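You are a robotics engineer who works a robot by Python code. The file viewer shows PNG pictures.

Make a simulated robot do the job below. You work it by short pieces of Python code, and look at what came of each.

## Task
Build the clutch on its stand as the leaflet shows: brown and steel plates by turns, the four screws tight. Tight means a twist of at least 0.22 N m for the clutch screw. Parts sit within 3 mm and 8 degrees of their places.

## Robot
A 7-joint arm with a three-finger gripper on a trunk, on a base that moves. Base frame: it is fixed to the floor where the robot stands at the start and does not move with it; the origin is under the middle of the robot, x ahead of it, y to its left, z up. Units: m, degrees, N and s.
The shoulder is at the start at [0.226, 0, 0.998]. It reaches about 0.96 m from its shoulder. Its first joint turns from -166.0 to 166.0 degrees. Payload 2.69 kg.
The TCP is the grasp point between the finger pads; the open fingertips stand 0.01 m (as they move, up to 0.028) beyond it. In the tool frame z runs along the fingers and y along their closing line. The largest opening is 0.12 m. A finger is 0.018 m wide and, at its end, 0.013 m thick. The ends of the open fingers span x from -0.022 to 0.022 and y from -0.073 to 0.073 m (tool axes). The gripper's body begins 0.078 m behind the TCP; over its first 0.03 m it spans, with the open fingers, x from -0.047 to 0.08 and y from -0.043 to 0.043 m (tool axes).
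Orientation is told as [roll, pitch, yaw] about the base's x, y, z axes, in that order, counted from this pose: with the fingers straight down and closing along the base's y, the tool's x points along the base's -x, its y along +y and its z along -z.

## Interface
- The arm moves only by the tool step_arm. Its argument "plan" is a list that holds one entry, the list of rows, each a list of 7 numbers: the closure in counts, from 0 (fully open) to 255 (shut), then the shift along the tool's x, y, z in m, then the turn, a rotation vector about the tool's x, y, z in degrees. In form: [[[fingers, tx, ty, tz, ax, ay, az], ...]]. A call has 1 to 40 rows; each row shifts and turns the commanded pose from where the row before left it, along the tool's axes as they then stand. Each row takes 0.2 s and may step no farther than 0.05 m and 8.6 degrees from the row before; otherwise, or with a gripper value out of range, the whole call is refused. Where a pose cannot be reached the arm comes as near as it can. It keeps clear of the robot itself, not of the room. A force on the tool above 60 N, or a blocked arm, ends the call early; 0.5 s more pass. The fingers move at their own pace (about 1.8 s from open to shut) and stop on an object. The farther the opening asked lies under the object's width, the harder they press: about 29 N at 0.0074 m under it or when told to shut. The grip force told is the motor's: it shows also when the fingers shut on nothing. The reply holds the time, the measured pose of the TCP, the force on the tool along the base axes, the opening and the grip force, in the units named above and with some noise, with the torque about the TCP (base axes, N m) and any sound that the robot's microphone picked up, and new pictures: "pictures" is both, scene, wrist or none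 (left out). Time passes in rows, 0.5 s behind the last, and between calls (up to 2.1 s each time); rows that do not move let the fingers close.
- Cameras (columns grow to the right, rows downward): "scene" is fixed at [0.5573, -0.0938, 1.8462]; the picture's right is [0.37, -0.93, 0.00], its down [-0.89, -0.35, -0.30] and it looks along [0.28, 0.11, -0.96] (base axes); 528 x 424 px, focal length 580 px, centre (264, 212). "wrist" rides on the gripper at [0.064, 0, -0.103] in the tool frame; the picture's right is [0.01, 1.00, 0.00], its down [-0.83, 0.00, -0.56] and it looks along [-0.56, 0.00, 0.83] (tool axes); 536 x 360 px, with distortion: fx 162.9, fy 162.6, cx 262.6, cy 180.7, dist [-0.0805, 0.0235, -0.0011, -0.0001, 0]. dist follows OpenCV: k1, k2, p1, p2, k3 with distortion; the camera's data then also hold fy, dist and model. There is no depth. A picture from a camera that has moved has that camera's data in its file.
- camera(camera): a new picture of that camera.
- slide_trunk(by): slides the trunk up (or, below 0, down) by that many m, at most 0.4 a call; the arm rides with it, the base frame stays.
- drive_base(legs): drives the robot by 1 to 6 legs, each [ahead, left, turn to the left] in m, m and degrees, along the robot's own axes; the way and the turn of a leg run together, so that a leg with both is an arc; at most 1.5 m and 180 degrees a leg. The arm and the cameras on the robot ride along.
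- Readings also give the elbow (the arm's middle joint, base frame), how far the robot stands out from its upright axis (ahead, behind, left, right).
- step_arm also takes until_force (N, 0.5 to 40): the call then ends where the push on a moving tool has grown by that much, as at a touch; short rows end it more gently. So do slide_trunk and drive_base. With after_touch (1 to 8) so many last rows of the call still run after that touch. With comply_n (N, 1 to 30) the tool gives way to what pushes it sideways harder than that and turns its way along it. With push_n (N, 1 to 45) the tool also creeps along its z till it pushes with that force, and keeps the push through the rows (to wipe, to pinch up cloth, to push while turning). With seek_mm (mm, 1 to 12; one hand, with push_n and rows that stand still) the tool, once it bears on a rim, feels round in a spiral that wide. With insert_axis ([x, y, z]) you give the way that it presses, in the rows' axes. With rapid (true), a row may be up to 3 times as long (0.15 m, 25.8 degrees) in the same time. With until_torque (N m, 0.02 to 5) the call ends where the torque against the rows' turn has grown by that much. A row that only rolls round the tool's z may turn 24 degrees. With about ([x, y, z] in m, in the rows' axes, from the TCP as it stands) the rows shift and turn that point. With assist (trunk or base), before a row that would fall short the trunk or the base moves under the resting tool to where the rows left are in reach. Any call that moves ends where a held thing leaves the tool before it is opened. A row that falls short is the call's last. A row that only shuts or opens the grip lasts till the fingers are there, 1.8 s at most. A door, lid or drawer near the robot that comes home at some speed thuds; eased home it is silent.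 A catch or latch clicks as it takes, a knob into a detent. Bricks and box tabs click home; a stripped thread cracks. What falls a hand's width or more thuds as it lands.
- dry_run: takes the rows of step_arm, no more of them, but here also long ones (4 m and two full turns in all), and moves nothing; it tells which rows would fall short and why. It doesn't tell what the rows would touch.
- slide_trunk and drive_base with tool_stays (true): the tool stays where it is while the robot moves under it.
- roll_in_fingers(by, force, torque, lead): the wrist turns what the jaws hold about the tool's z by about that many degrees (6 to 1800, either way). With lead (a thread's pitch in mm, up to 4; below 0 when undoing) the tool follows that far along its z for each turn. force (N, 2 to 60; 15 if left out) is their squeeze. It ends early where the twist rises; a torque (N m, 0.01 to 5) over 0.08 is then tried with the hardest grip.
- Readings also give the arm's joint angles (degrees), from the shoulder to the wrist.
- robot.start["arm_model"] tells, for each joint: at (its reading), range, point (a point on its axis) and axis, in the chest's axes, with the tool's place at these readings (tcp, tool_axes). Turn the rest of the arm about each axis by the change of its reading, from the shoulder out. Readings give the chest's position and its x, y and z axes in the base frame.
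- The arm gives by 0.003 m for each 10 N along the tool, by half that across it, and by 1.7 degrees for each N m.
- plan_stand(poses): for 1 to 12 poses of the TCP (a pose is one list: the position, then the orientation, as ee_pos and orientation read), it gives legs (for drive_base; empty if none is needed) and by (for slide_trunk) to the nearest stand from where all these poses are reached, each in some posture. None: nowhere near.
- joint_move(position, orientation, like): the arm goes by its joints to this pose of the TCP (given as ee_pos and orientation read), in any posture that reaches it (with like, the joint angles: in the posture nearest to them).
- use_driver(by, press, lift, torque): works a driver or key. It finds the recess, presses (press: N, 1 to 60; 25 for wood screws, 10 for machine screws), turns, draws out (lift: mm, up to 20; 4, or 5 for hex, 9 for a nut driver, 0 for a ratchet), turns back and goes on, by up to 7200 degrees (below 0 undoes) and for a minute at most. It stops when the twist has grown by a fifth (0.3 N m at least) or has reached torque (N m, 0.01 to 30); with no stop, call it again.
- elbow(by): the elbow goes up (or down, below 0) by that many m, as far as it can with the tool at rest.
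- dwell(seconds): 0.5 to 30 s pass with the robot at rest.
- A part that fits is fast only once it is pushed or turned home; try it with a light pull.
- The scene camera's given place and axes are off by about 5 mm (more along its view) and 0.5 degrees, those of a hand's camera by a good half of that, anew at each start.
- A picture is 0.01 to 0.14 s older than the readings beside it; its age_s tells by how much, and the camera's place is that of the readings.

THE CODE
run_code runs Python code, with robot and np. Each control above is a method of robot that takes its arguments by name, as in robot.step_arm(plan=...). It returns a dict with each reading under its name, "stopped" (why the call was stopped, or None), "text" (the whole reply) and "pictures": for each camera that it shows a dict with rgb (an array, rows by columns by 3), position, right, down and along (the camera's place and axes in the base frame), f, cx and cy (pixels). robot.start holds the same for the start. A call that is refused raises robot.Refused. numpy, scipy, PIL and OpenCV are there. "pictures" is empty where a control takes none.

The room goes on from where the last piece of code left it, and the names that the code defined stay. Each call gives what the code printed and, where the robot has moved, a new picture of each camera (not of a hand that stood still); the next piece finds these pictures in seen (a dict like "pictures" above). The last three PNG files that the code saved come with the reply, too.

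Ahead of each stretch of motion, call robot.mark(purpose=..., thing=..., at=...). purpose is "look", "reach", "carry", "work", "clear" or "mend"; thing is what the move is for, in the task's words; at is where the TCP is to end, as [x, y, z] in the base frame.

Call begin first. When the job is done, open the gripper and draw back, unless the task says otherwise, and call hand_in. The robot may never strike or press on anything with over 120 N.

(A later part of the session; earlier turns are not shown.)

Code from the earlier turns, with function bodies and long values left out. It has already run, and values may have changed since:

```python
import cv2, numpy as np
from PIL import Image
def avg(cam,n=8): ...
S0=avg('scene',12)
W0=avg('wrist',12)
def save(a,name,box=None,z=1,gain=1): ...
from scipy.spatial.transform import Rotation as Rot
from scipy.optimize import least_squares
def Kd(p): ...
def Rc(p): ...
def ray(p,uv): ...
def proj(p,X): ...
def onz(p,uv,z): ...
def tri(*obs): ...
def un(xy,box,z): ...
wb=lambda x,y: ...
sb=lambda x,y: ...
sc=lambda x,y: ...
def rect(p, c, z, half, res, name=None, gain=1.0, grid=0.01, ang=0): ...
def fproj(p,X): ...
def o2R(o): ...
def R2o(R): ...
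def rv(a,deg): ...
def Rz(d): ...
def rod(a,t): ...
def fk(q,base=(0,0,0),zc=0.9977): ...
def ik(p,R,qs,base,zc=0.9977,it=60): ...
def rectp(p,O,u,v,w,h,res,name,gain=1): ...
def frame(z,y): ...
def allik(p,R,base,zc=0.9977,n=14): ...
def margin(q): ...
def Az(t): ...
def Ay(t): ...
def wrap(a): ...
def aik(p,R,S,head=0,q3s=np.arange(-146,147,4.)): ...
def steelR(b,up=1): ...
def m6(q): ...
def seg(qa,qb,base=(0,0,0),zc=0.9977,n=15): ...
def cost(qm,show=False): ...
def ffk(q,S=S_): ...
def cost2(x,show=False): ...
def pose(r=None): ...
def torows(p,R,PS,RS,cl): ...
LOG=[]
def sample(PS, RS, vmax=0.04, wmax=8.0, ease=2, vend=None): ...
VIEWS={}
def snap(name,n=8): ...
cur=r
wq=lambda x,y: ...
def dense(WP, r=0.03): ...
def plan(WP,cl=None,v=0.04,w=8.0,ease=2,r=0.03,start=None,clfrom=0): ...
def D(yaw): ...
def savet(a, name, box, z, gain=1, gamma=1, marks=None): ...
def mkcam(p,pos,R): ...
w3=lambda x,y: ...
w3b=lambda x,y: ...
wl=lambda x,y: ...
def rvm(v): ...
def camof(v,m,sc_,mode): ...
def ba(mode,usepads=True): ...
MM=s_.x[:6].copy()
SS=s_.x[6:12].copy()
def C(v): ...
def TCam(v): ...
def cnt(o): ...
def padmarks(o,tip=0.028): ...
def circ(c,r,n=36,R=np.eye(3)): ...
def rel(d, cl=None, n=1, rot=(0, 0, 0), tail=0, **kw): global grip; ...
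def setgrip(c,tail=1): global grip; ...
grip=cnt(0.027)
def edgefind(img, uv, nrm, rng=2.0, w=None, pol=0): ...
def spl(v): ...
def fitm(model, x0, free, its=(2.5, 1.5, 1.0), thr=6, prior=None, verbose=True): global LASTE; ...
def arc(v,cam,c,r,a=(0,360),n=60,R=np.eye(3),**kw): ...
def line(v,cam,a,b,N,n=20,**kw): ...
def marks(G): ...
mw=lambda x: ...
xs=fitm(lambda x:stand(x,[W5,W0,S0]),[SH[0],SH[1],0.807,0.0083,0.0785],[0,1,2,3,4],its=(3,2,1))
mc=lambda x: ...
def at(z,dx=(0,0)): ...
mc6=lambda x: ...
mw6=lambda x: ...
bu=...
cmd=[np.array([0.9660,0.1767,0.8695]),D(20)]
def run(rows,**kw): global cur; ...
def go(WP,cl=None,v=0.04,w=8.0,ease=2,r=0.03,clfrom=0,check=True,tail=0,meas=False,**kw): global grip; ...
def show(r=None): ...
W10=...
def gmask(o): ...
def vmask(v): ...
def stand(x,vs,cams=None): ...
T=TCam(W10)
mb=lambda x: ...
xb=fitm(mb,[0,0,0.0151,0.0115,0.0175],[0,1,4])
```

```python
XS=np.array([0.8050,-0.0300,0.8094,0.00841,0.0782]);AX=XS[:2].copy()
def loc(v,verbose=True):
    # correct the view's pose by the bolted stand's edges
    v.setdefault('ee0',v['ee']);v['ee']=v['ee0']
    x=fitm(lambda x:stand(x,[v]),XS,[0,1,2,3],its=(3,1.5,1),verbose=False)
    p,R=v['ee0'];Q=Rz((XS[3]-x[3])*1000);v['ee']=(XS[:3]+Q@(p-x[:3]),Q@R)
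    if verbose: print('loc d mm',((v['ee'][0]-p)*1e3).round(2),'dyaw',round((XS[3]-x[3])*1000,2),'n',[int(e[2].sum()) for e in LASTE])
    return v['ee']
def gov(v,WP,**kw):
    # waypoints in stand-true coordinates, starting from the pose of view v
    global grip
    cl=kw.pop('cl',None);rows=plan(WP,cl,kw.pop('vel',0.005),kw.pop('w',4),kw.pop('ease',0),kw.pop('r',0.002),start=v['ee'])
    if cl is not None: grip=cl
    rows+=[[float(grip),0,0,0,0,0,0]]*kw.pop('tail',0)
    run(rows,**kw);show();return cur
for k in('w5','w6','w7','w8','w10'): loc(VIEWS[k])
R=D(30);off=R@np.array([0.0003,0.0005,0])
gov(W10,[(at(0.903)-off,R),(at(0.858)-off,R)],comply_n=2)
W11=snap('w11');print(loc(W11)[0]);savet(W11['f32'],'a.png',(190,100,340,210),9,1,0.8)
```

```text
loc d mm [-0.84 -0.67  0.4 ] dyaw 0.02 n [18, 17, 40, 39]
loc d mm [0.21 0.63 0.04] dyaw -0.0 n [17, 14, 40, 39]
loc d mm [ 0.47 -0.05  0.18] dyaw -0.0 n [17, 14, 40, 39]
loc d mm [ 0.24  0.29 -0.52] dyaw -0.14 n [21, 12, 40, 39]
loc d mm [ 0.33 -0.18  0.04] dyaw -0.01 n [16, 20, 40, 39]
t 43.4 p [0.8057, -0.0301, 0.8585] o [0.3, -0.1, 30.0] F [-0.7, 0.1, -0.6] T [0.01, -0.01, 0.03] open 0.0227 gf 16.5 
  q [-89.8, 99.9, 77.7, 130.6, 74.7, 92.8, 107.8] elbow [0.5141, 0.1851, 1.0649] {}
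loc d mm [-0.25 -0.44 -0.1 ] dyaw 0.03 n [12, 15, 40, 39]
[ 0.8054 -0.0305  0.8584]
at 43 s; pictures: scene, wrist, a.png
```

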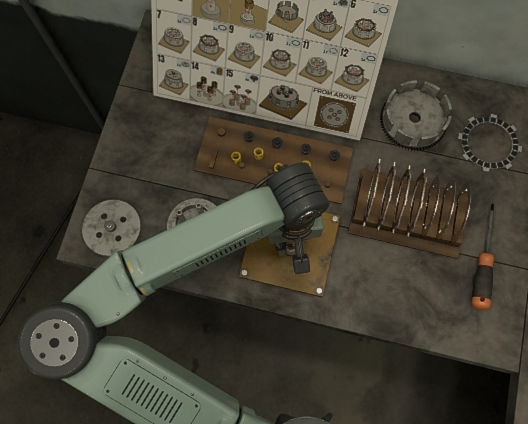

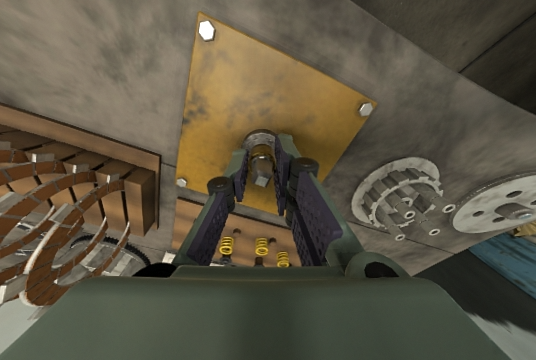

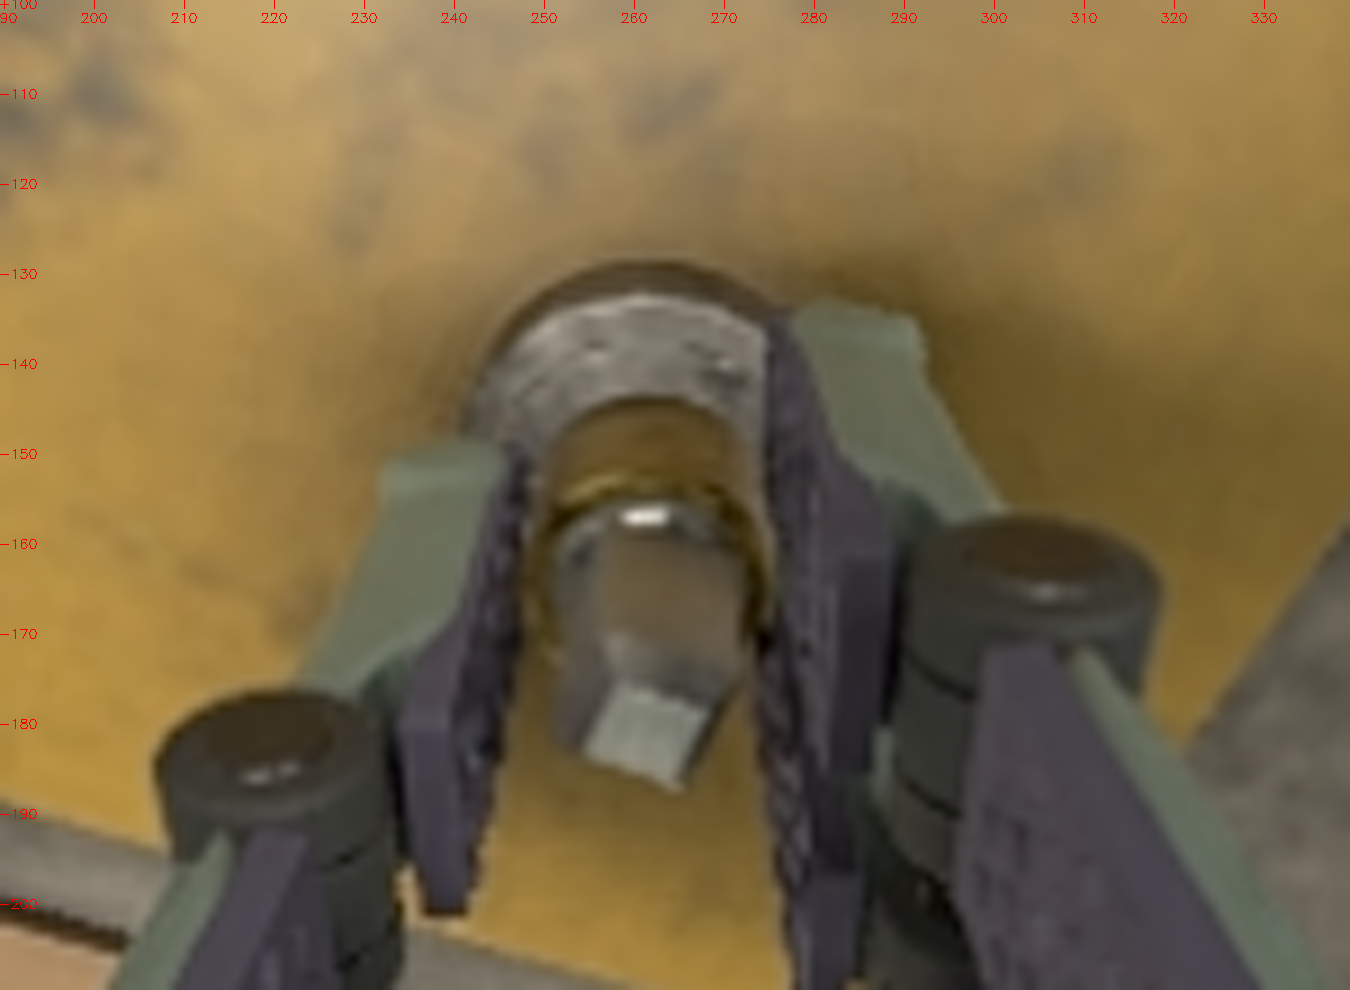

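```python
rel([0,0,-0.006],n=3,until_force=4)
robot.mark(purpose='clear',thing='bush',at=at(0.91).tolist())
setgrip(cnt(0.034))
W12=snap('w12');print(loc(W12)[0]);savet(W12['f32'],'a.png',(190,100,340,210),7,1,0.8)
cs0=C(S0)
rect(cs0,(1.06,-0.21),0.835,(0.19,0.17),0.00035,'b.png',1.4,0.01,8.4)
savet(W10['f32'],'c.png',(0,100,200,280),7,1,0.8)
```

```text
STOPPED stopped in row 2: the force on the tool changed by as much as was asked; the commanded pose now lies on the row's line, as far along as the tool got
t 44.4 p [0.8047, -0.029, 0.8574] o [0.1, -0.2, 30.0] F [-1.2, 0.0, 0.7] T [0.04, 0.0, -0.03] open 0.0227 gf 16.4 
  q [-89.8, 99.8, 77.8, 130.6, 74.8, 92.7, 107.8] elbow [0.5141, 0.1851, 1.0649] {}
t 45.0 p [0.8059, -0.0299, 0.8576] o [0.0, -0.1, 30.0] F [-0.3, -0.4, -0.2] T [-0.01, 0.0, -0.04] open 0.0335 gf 0.0 
  q [-89.7, 99.8, 77.8, 130.5, 74.8, 92.7, 107.9] elbow [0.5141, 0.1851, 1.0649] {'mean force': [-0.06, -0.3, 0.05]}
loc d mm [-0.1   0.01  0.17] dyaw 0.06 n [19, 14, 40, 39]
[ 0.8058 -0.0299  0.8578]
at 45 s; pictures: scene, wrist, a.png, b.png, c.png
```

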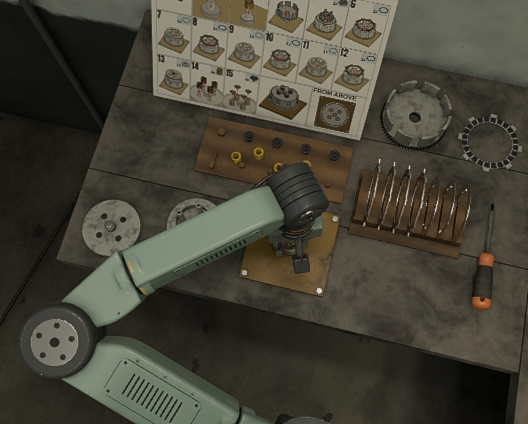

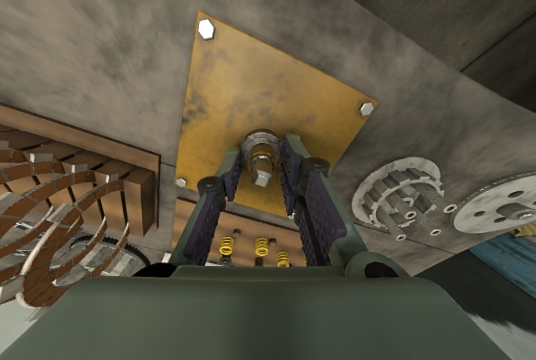

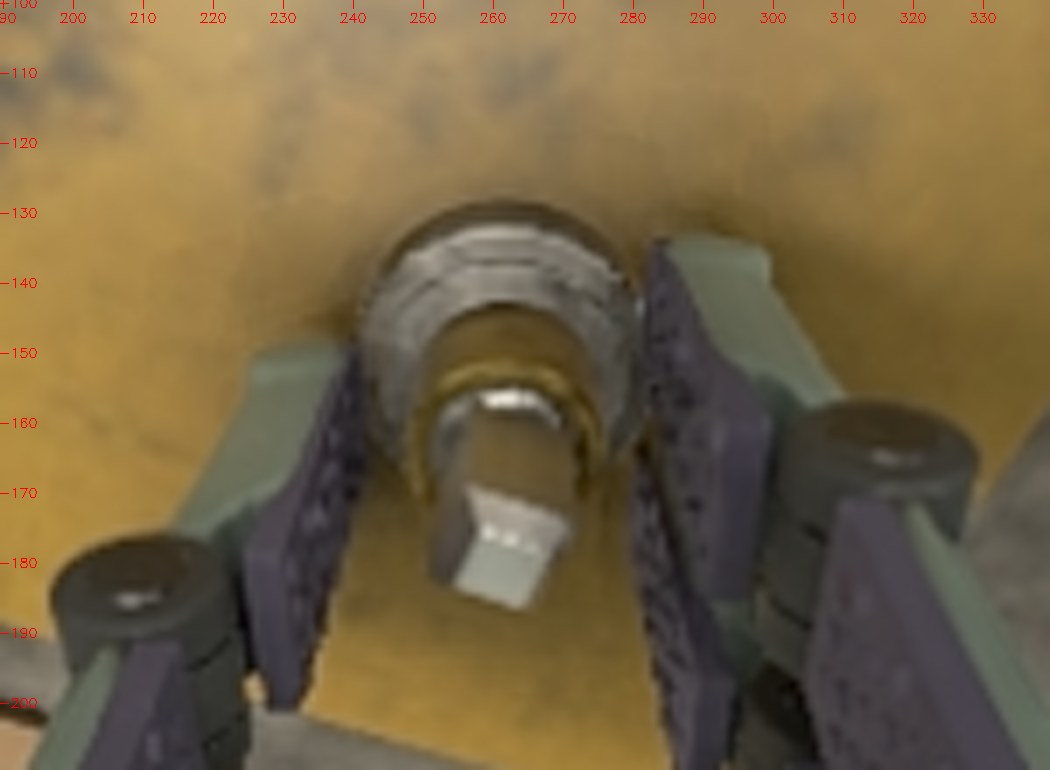

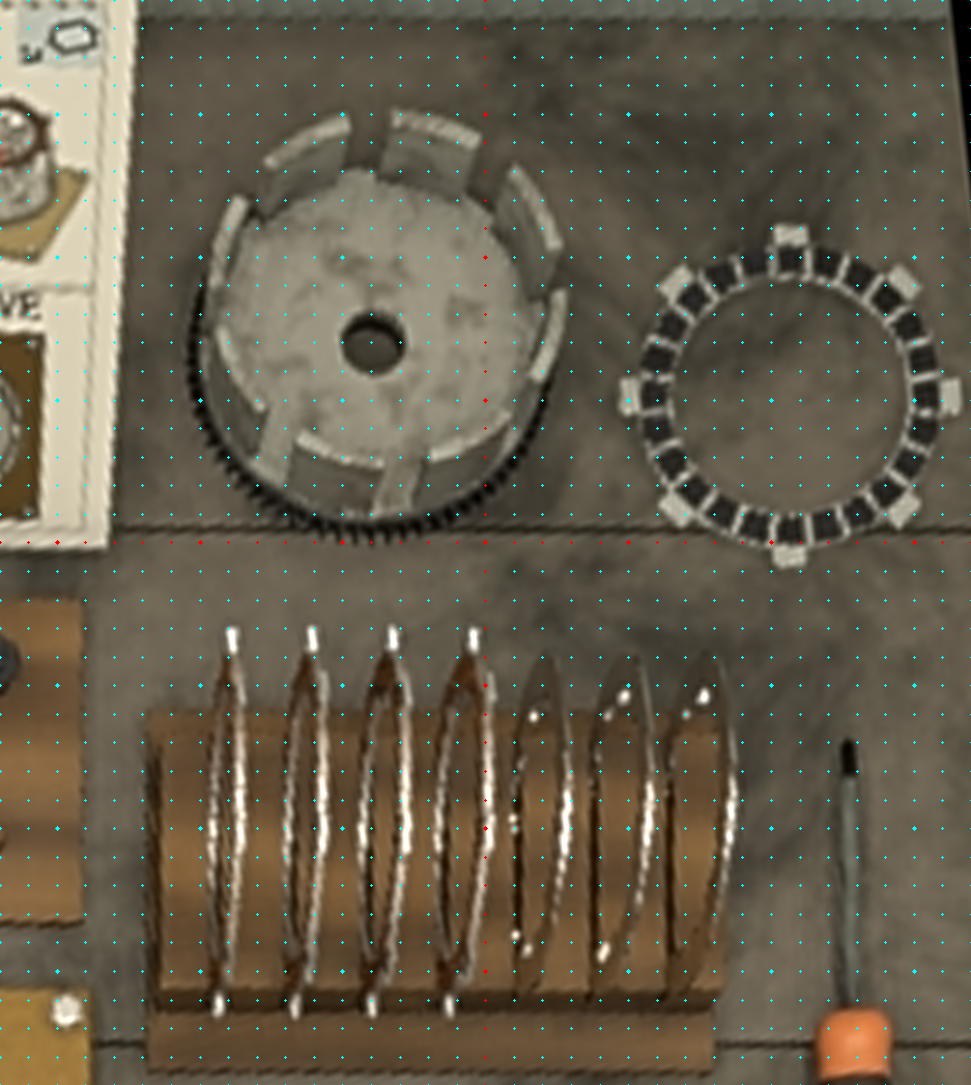

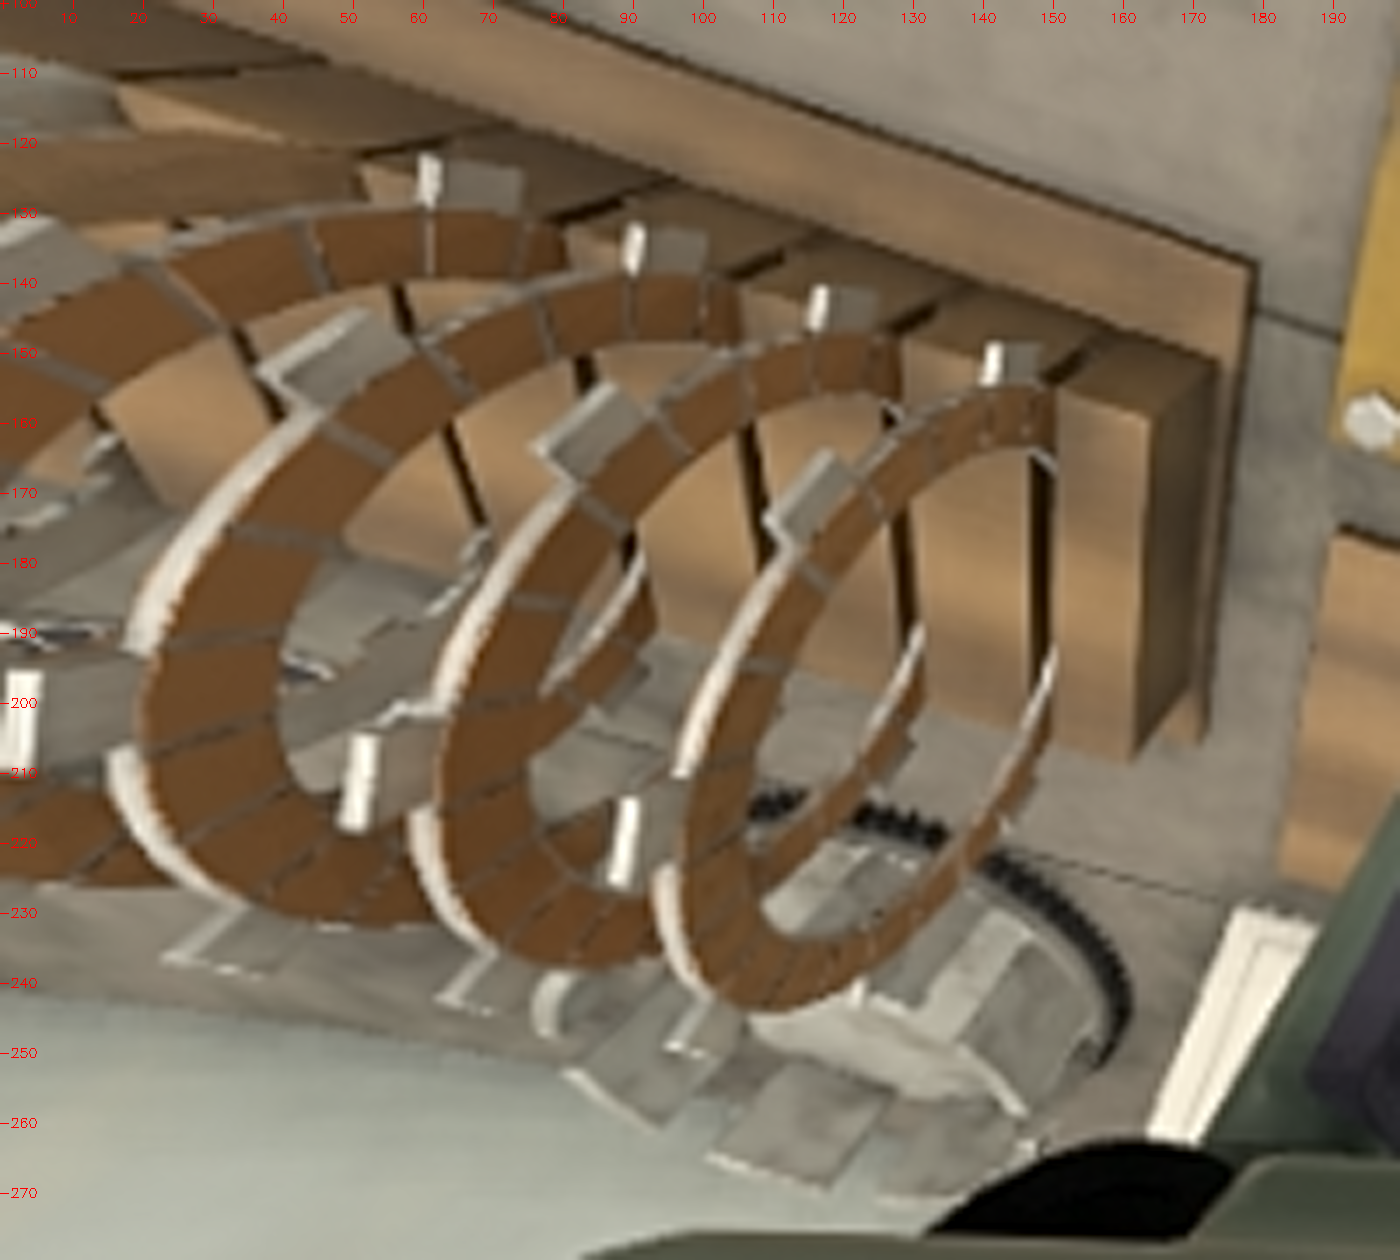

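```python
def unrect(px,c,half,res,ang,z):
    hx,hy=(half,half) if np.isscalar(half) else half
    A=hx-(px[1]+.5)*res;B=hy-(px[0]+.5)*res;return np.r_[np.array(c[:2])+Rz(ang)[:2,:2]@[A,B],z]
u=lambda px:fproj(cs0,unrect(px,(1.06,-0.21),(0.19,0.17),0.00035,8.4,0.835))[0]
for z in(0.808,0.812,0.816): print('hole',onz(cs0,u((373,345)),z))
for z in(0.835,0.84,0.845,0.85): print('rim',onz(cs0,u((388,288)),z))
bc=np.array([1.1245,-0.1615]);phi=170.9
pg=np.r_[bc+0.0595*np.array([np.cos(np.radians(phi)),np.sin(np.radians(phi))]),0.90]
print(pg)
robot.mark(purpose='reach',thing='basket',at=[pg[0],pg[1],0.845])
p,R=pose();cmd[0],cmd[1]=p,R
go([(p+[0,0,0.065],R),(np.array([0.89,-0.06,0.99]),D(45)),(pg+[0,0,0.09],D(phi-90)),(pg,D(phi-90))],cl=cnt(0.028),r=[0.02,0.05,0.035],clfrom=0.4)
W13=snap('w13');savet(W13['f32'],'a.png',(90,50,350,270),5,1,0.9)
```

```text
hole [ 1.1377 -0.1629  0.808 ]
hole [ 1.1355 -0.1626  0.812 ]
hole [ 1.1332 -0.1623  0.816 ]
rim [ 1.1431 -0.1633  0.835 ]
rim [ 1.1402 -0.163   0.84  ]
rim [ 1.1373 -0.1626  0.845 ]
rim [ 1.1344 -0.1623  0.85  ]
[ 1.0657 -0.1521  0.9   ]
t 48.3 p [1.0664, -0.1519, 0.8998] o [-0.1, -0.2, 81.0] F [-0.2, -0.2, 0.4] T [0.02, -0.03, 0.0] open 0.0276 gf 0.1 
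  q [-42.4, 108.4, 91.4, 79.1, 71.9, 92.1, 62.3] elbow [0.7546, 0.0341, 1.1132] {}
  err mm [ 0.7  0.2 -0.2] cmd-meas [-0.5 -0.1  0.1]
at 48 s; pictures: scene, wrist, a.png
```

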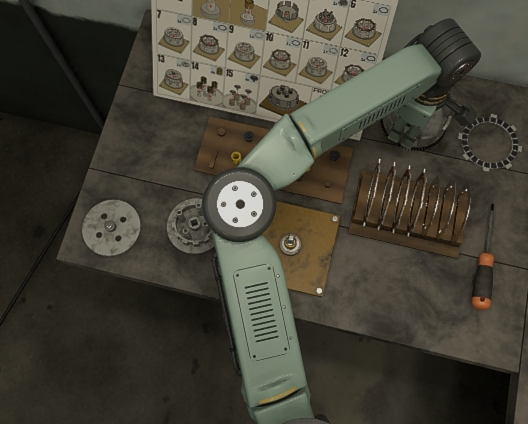

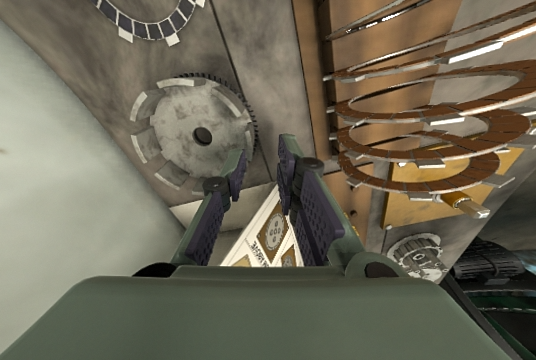

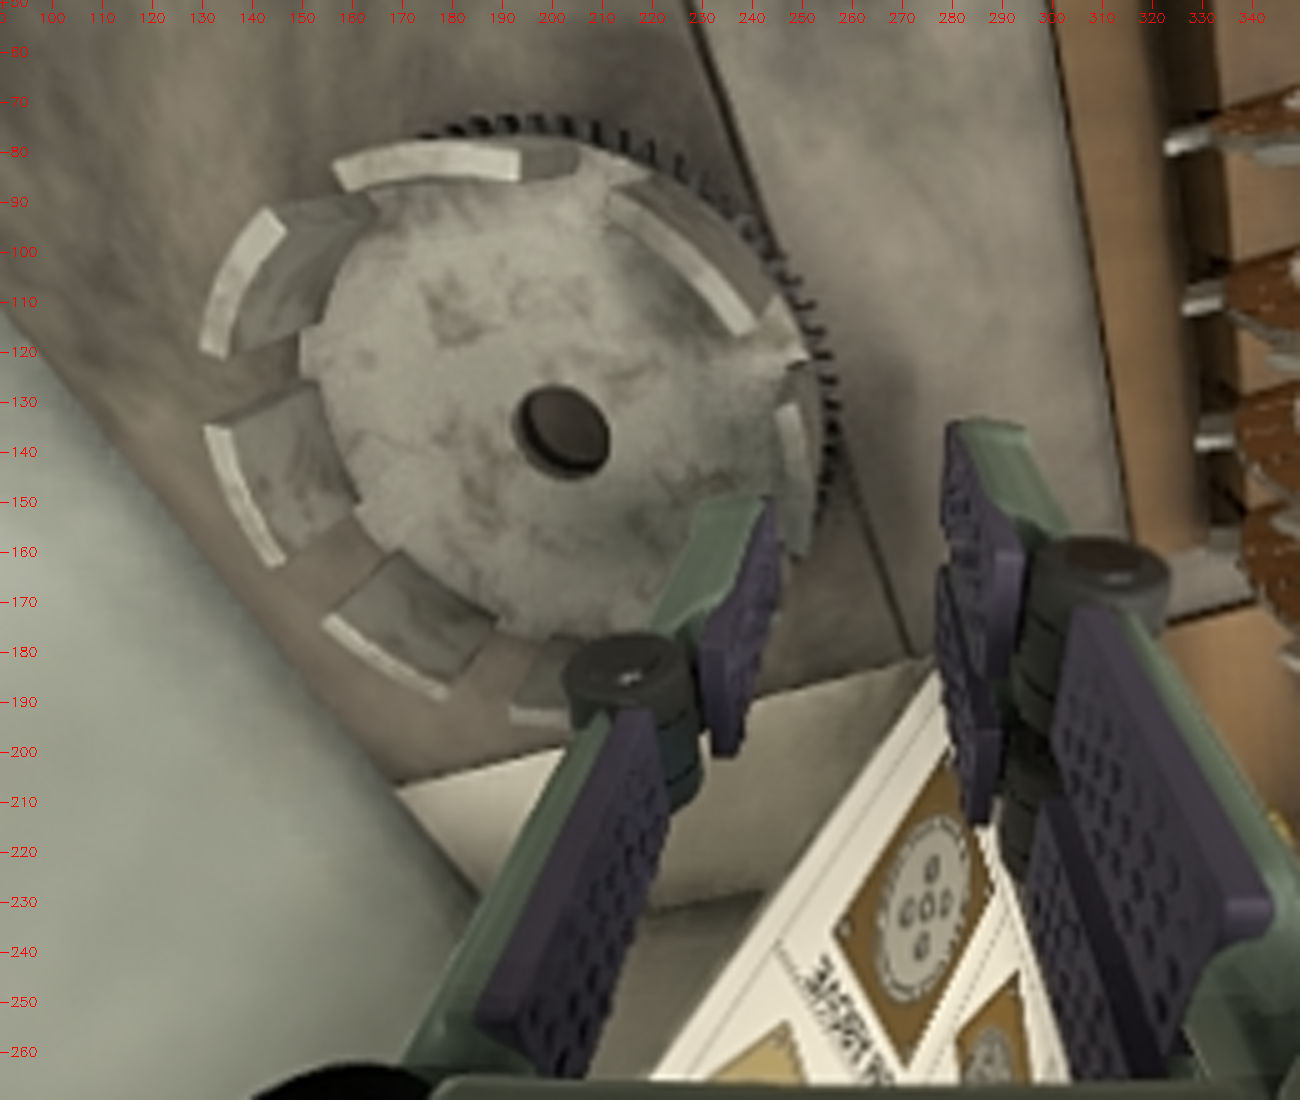

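```python
def basket(x,v,cam,Rb=np.eye(3),segs=range(8),hole=True,mask=None):
    # x: cx,cy,zrim,ang(deg/1000),rin,rout,halfslot,depth,rhole
    G=[];c=np.array(x[:3]);mask=vmask(v) if mask is None else mask
    for k in segs:
        a=x[3]*1000+45*k;h=np.degrees(x[6]/x[4])+2
        G.append(arc(v,cam,c,x[5],np.linspace(a+h,a+45-h,10),R=Rb,pol=-1,mask=mask))
        G.append(arc(v,cam,c,x[4],np.linspace(a+h,a+45-h,10),R=Rb,pol=1,mask=mask))
        for aa,sg in((a,1),(a+45,-1)):
            Q=Rb@Rz(aa);e0=c+Q@[np.sqrt(x[4]**2-x[6]**2)+0.0012,sg*x[6],0];e1=c+Q@[np.sqrt(x[5]**2-x[6]**2)-0.0012,sg*x[6],0]
            G.append(line(v,cam,e0,e1,-sg*Q[:,1],3,pol=-1,mask=mask))
    if hole: G.append(arc(v,cam,c-Rb[:,2]*x[7],x[8],n=40,R=Rb,pol=1,mask=mask))
    return G
c13=C(W13)
print(tri((c13,(202,135.6)),(cs0,u((373,345)))))
A=[un(p_,(90,50),5) for p_ in[(333,163),(521,145),(270,209),(199,351),(204,426),(272,568),(322,625),(443,699),(757,327)]]
for z in(0.84,0.845,0.85):
    X=np.array([onz(c13,a_,z) for a_ in A]);s=least_squares(lambda y:np.hypot(X[:,0]-y[0],X[:,1]-y[1])-y[2],[1.13,-0.16,0.06]);print(z,s.x,np.degrees(np.arctan2(X[:,1]-s.x[1],X[:,0]-s.x[0]))%45)
```

```text
(array([ 1.138 , -0.1626,  0.8089]), [array([ 0.483 , -0.3461]), array([ 0.0219, -0.3721])])
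0.84 [ 1.141  -0.1601  0.0649] [ 7.3832 21.8265 21.6065  8.177  22.6541  7.9256 22.8536  6.9814 21.7671]
0.845 [ 1.1383 -0.1618  0.0628] [ 7.3832 21.8265 21.6065  8.177  22.6542  7.9256 22.8536  6.9814 21.7671]
0.85 [ 1.1357 -0.1635  0.0608] [ 7.3832 21.8265 21.6065  8.177  22.6542  7.9256 22.8536  6.9814 21.7671]
at 48 s; pictures: none, as the robot has not moved
```

```python
mbk=lambda x:basket(x,W13,c13)+basket(x,S0,cs0)
xk=fitm(mbk,[1.1383,-0.1618,0.845,0.0149,0.0575,0.0628,0.0078,0.036,0.0118],range(9),its=(2,1.2,1))
a=savet(W13['f32'],None,(120,65,270,205),5,1,0.9,marks(basket(xk,W13,c13)));b=savet(S0['f32'],None,(376,75,456,150),10,1.3,0.9,marks(basket(xk,S0,cs0)))
Image.fromarray(np.hstack([a,b[:700]])).save('a.png')
savet(W13['f32'],'b.png',(310,0,536,230),5,1,0.9)
```

```text
fit [ 1.1371 -0.1625  0.8471  0.0148  0.0571  0.0621  0.0075  0.0342  0.0117] n [10, 10, 3, 3, 0, 0, 0, 0, 0, 0, 0, 0, 9, 4, 2, 3, 10, 10, 3, 2, 9, 10, 3, 3, 10, 10, 3, 3, 10, 10, 3, 3, 40, 10, 8, 3, 3, 10, 10, 3, 3, 10, 5, 3, 3, 10, 3, 3, 2, 10, 4, 3, 3, 10, 10, 3, 3, 10, 10, 3, 3, 10, 3, 3, 3, 40] med 0.28 sd [0.1473 0.074  0.2575 0.0679 0.0948 0.0954 0.0698 0.3509 0.085 ]
at 48 s; pictures: a.png, b.png
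```

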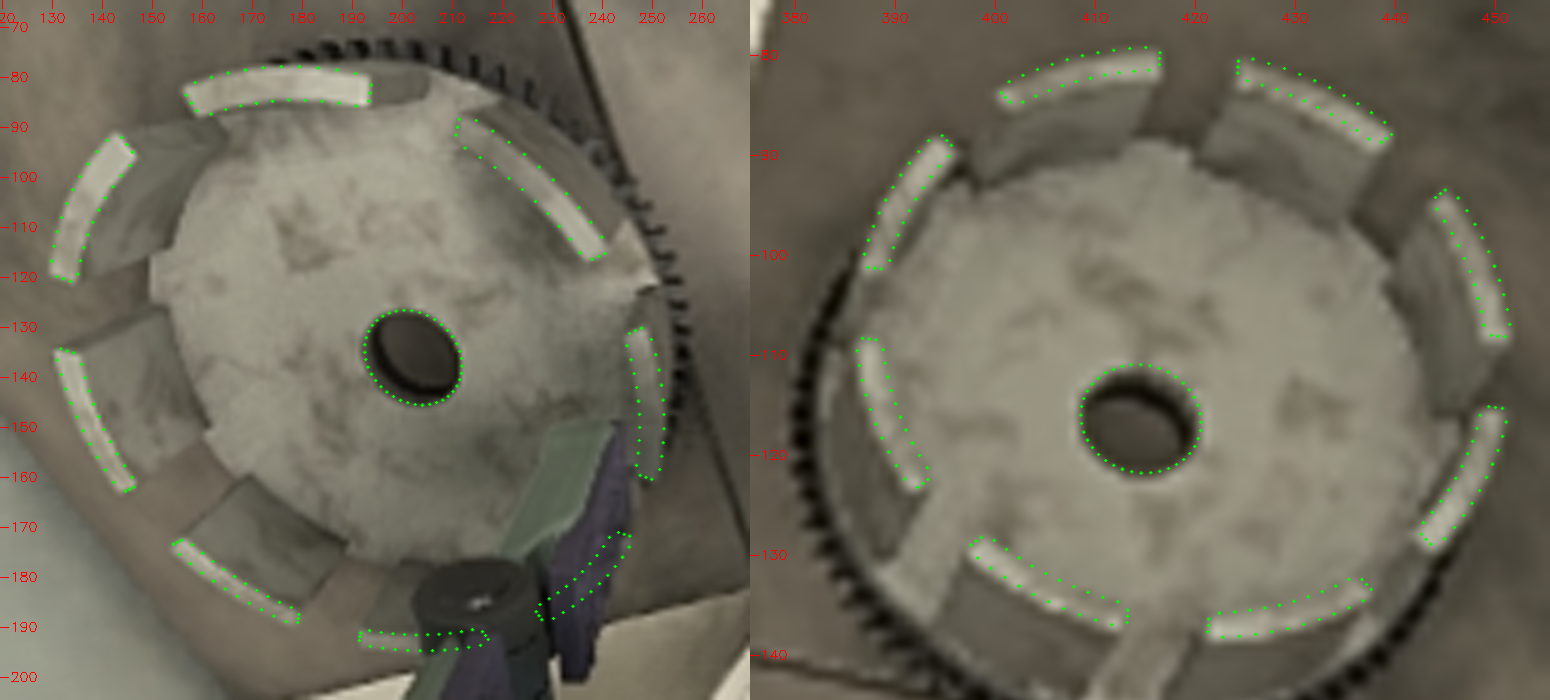

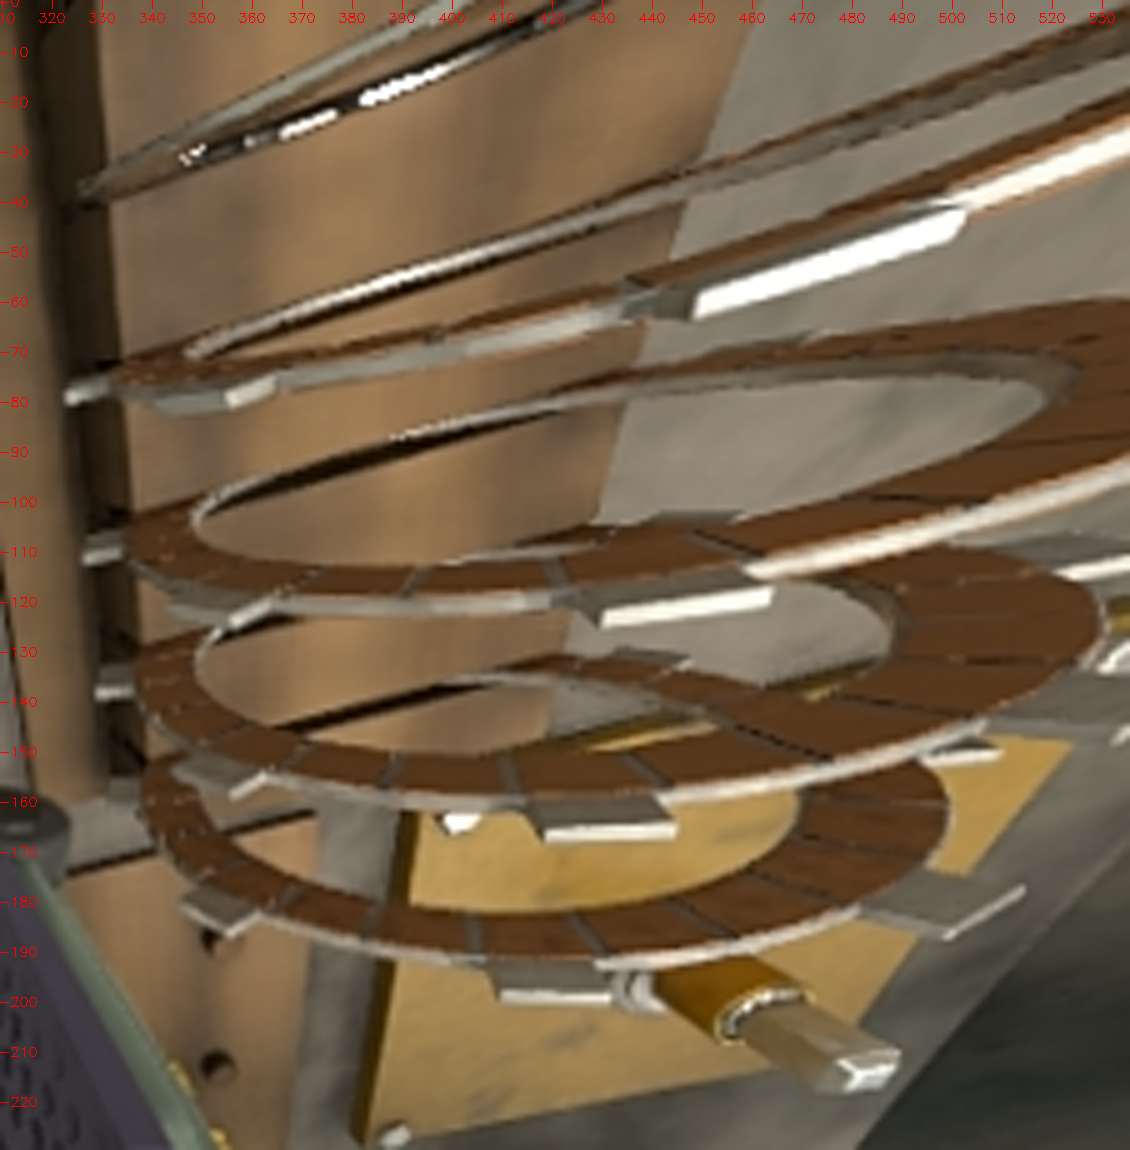

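```python
phi=172.3;pg=np.r_[xk[:2]+0.0591*np.array([np.cos(np.radians(phi)),np.sin(np.radians(phi))]),0.8455]
robot.mark(purpose='reach',thing='basket',at=pg.tolist())
go([(pg+[0,0,0.04],D(phi-90)),(pg,D(phi-90))],v=0.014,ease=1,r=0.008,meas=True)
setgrip(255)
W14=snap('w14')
c14=C(W14);xk2=fitm(lambda x:basket(x,W14,c14),xk,[0,1,2,3],its=(2.5,1.2,1))
savet(W14['f32'],'a.png',(50,40,330,270),5,1,0.9,marks(basket(xk2,W14,c14)))
```

```text
t 49.9 p [1.0769, -0.1542, 0.8478] o [-0.3, 0.1, 82.2] F [-0.3, -0.8, -0.2] T [0.0, 0.02, 0.03] open 0.0276 gf 0.0 
  q [-41.0, 104.3, 94.7, 78.5, 75.0, 88.1, 61.2] elbow [0.767, 0.0356, 1.086] {}
  err mm [-1.6  0.4  2.3] cmd-meas [ 0.7 -0.4 -1.5]
t 50.9 p [1.0766, -0.1545, 0.8478] o [-0.2, 0.2, 82.1] F [-0.4, 0.0, 0.3] T [0.01, 0.01, -0.05] open 0.0061 gf 29.5 
  q [-41.0, 104.3, 94.7, 78.5, 75.0, 88.1, 61.2] elbow [0.767, 0.0356, 1.086] {'mean force': [-0.37, -0.02, 0.09]}
fit [ 1.1353 -0.1623  0.8475  0.0147  0.0571  0.0621  0.0075  0.0342  0.0117] n [9, 10, 3, 0, 0, 0, 0, 0, 0, 0, 0, 0, 0, 0, 0, 0, 10, 10, 3, 3, 9, 10, 3, 3, 10, 10, 3, 3, 10, 10, 3, 3, 40] med 0.21 sd [0.0751 0.0312 0.1024 0.0702]
at 51 s; pictures: scene, wrist, a.png
```

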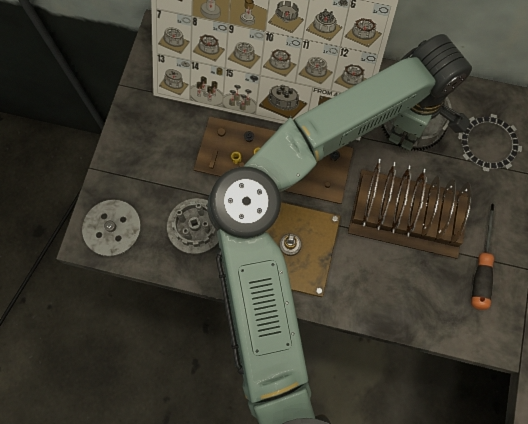

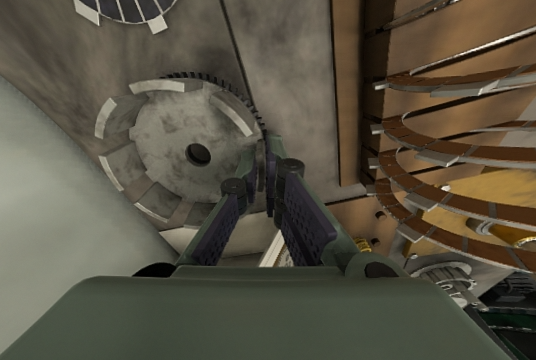

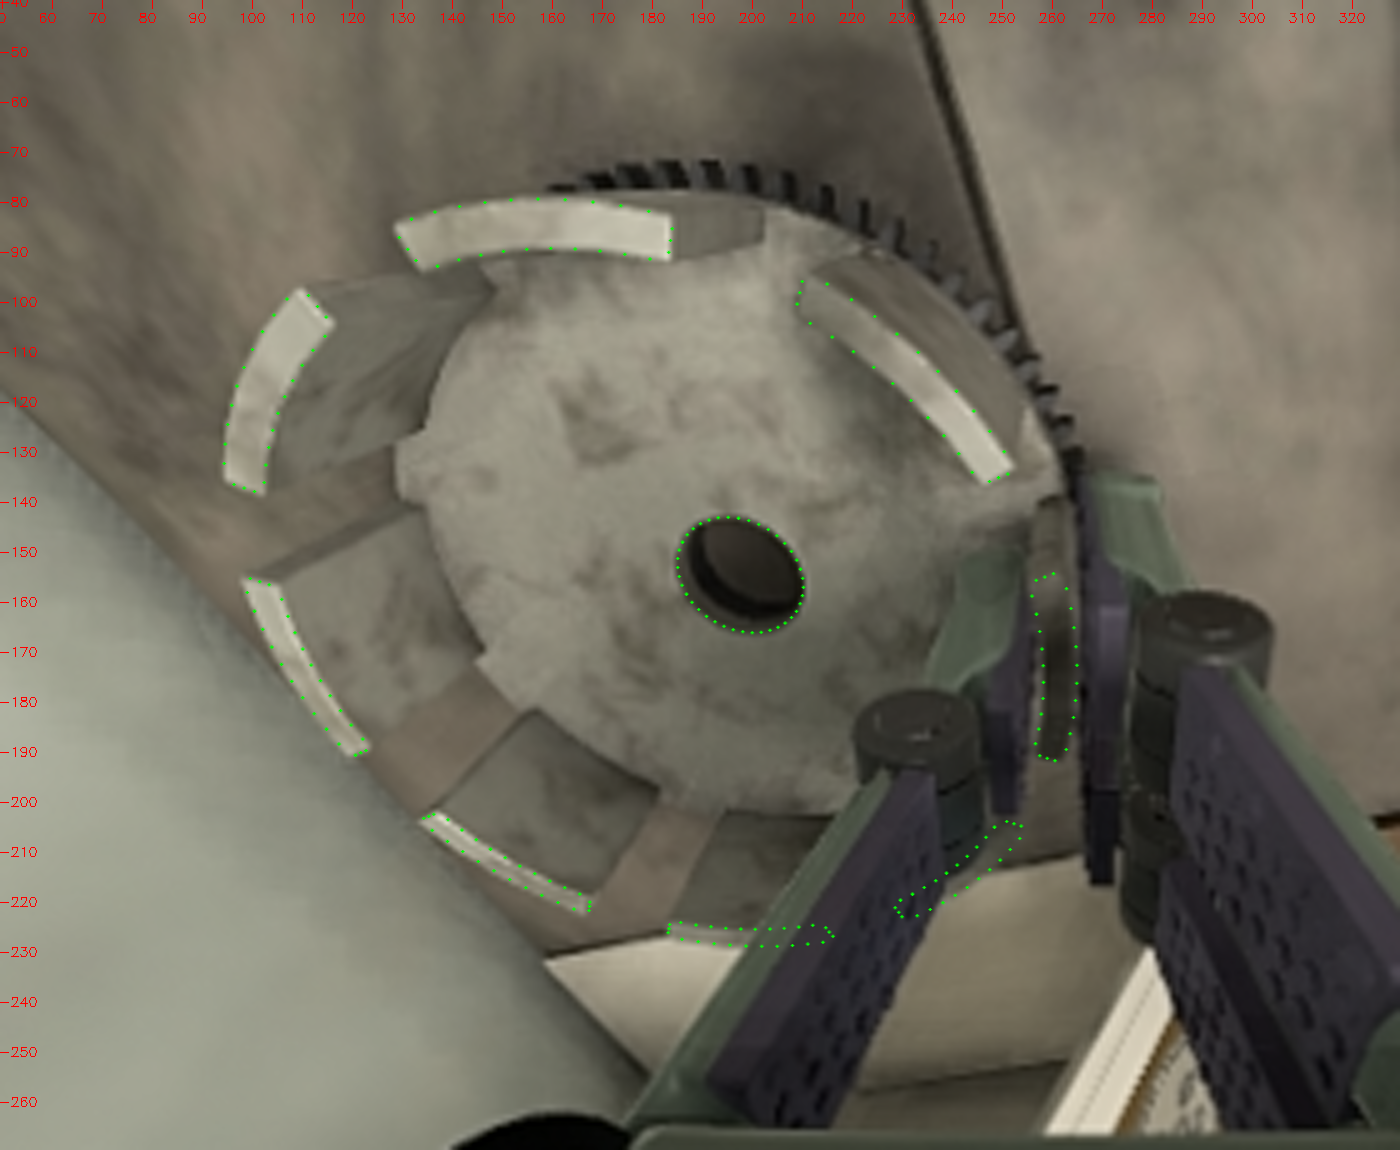

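```python
robot.mark(purpose='carry',thing='basket',at=[0.774,0.021,0.873])
p,R=pose()
go([(p+[0,0,0.05],R)],v=0.015,meas=True,ease=1,tail=0)
def bk_hand(v,x0=None):
    T=TCam(v);F=np.diag([1.,-1,-1])
    def m(x): return basket(x,v,T,Rb=rvm([x[9],x[10],0])@F)
    x=fitm(m,x0,[0,1,2,3,9,10],its=(4,2,1));print('tilt deg',np.degrees(x[9:11]));return x,m
W15=snap('w15')
p14,R14=W14['ee'];c_=R14.T@(xk2[:3]-p14);print(c_)
xh,m_=bk_hand(W15,np.r_[c_,0.0225,xk[4:],0,0])
savet(W15['f32'],'a.png',(50,40,330,270),4,1,0.9,marks(m_(xh)))
```

```text
t 52.5 p [1.0766, -0.1538, 0.8977] o [0.1, 0.1, 82.2] F [0.3, -0.7, -6.8] T [0.08, 0.41, 0.0] open 0.0061 gf 28.7 
  q [-40.5, 107.8, 91.9, 75.8, 72.1, 92.5, 62.5] elbow [0.7638, 0.029, 1.1074] {}
  err mm [ 0.   0.7 -0.1] cmd-meas [ 0.8 -0.7 -1. ]
[-0.0003 -0.0592  0.0005]
fit [-0.0003 -0.0598  0.0022  0.0227  0.0571  0.0621  0.0075  0.0342  0.0117 -0.0308 -0.0091] n [9, 10, 3, 2, 5, 10, 3, 2, 3, 10, 3, 0, 0, 0, 0, 0, 0, 0, 0, 0, 1, 0, 0, 0, 10, 10, 3, 3, 10, 10, 3, 3, 35] med 0.14 sd [0.0409 0.0962 0.1664 0.0762 2.3427 1.7109]
tilt deg [-1.7646 -0.5219]
at 52 s; pictures: scene, wrist, a.png
```

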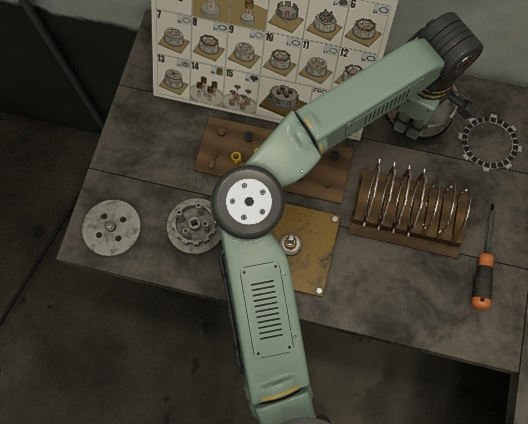

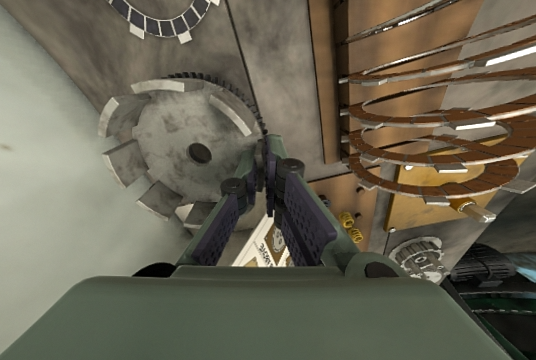

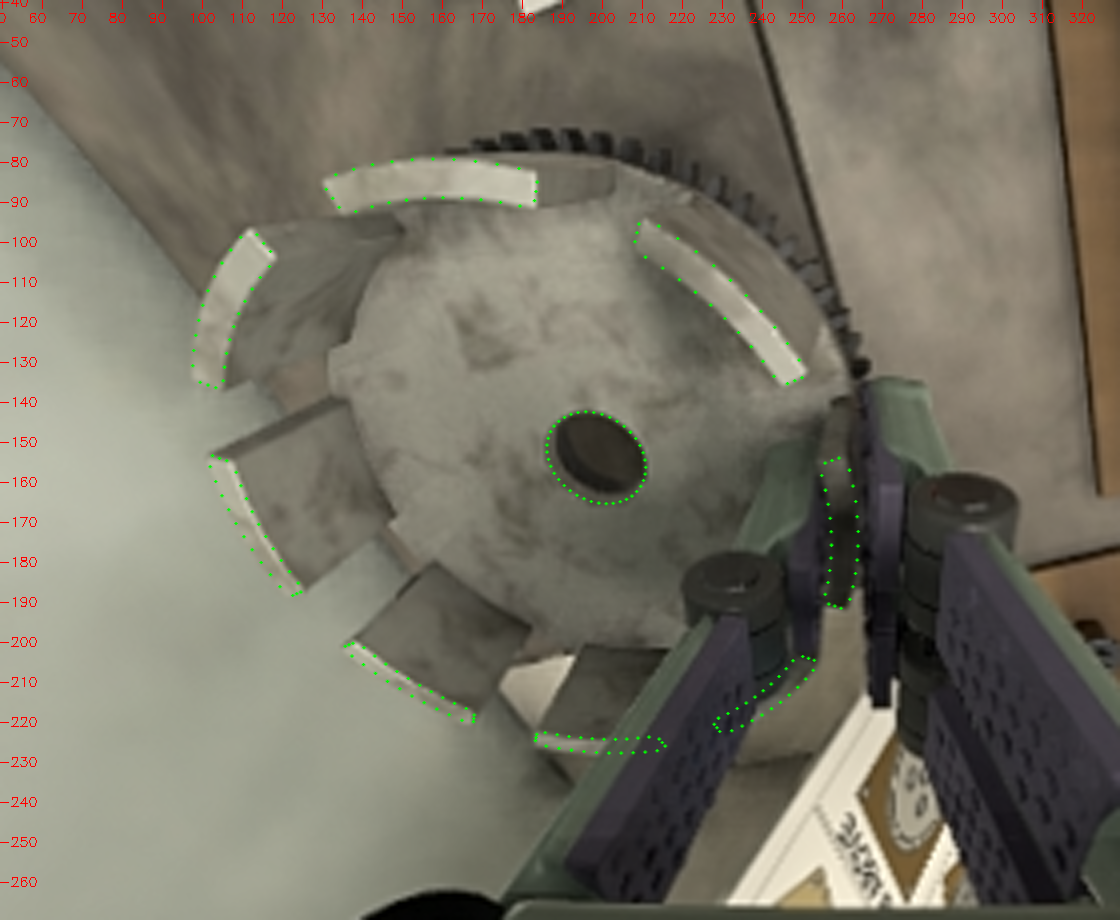

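```python
SY=8.41
c12=C(W12);v_=ray(c12,(260.5,180.3));o_=c12['position'];t_=((AX-o_[:2])@v_[:2])/(v_[:2]@v_[:2]);print('shaft top',o_+t_*v_)
def tool_for(xh,zrim,k=0,ang=SY):
    Rb=rvm([xh[9],xh[10],0])@np.diag([1.,-1,-1]);best=None
    for j in range(8):
        Rd=Rz(ang-xh[3]*1000+45*j);R=Rd@Rb.T;y=R2o(R)[2]
        if best is None or abs(y-k)<best[0]: best=(abs(y-k),at(zrim)-R@xh[:3],R)
    return best[1],best[2]
pt,Rt=tool_for(xh,0.928,31);print(pt,R2o(Rt))
p,R=pose()
go([(np.array([1.068,-0.16,1.015]),R),(np.array([0.96,-0.15,1.015]),D(72)),(pt+[0,0,0.075],Rt),(pt,Rt)],v=0.028,w=6,ease=3,r=[0.02,0.04,0.035])
W16=snap('w16');xh,m_=bk_hand(W16,xh)
savet(W16['f32'],'a.png',(30,0,400,270),3.6,1,0.9,marks(m_(xh))+marks(stand(XS,[W16])))
```

```text
shaft top [ 0.8053 -0.0306  0.8667]
[0.7742 0.0214 0.9283] [-1.7646  0.5218 30.6555]
t 57.5 p [0.774, 0.0211, 0.9258] o [-1.7, 0.2, 30.5] F [-0.1, -0.7, -6.6] T [0.38, 0.21, -0.01] open 0.0061 gf 28.9 
  q [-100.1, 102.3, 68.2, 126.7, 65.8, 97.9, 118.6] elbow [0.4519, 0.1795, 1.0893] {}
  err mm [-0.2 -0.3 -2.5] cmd-meas [0.1 0.2 1.8]
fit [-0.0003 -0.0601  0.0025  0.0227  0.0571  0.0621  0.0075  0.0342  0.0117 -0.0263 -0.0115] n [10, 10, 3, 3, 9, 10, 3, 2, 9, 10, 3, 0, 0, 0, 0, 0, 0, 0, 0, 0, 2, 0, 0, 0, 10, 10, 3, 2, 10, 10, 3, 3, 40] med 0.21 sd [0.0604 0.1004 0.1891 0.0818 2.7383 2.0153]
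tilt deg [-1.5045 -0.6588]
at 57 s; pictures: scene, wrist, a.png
```

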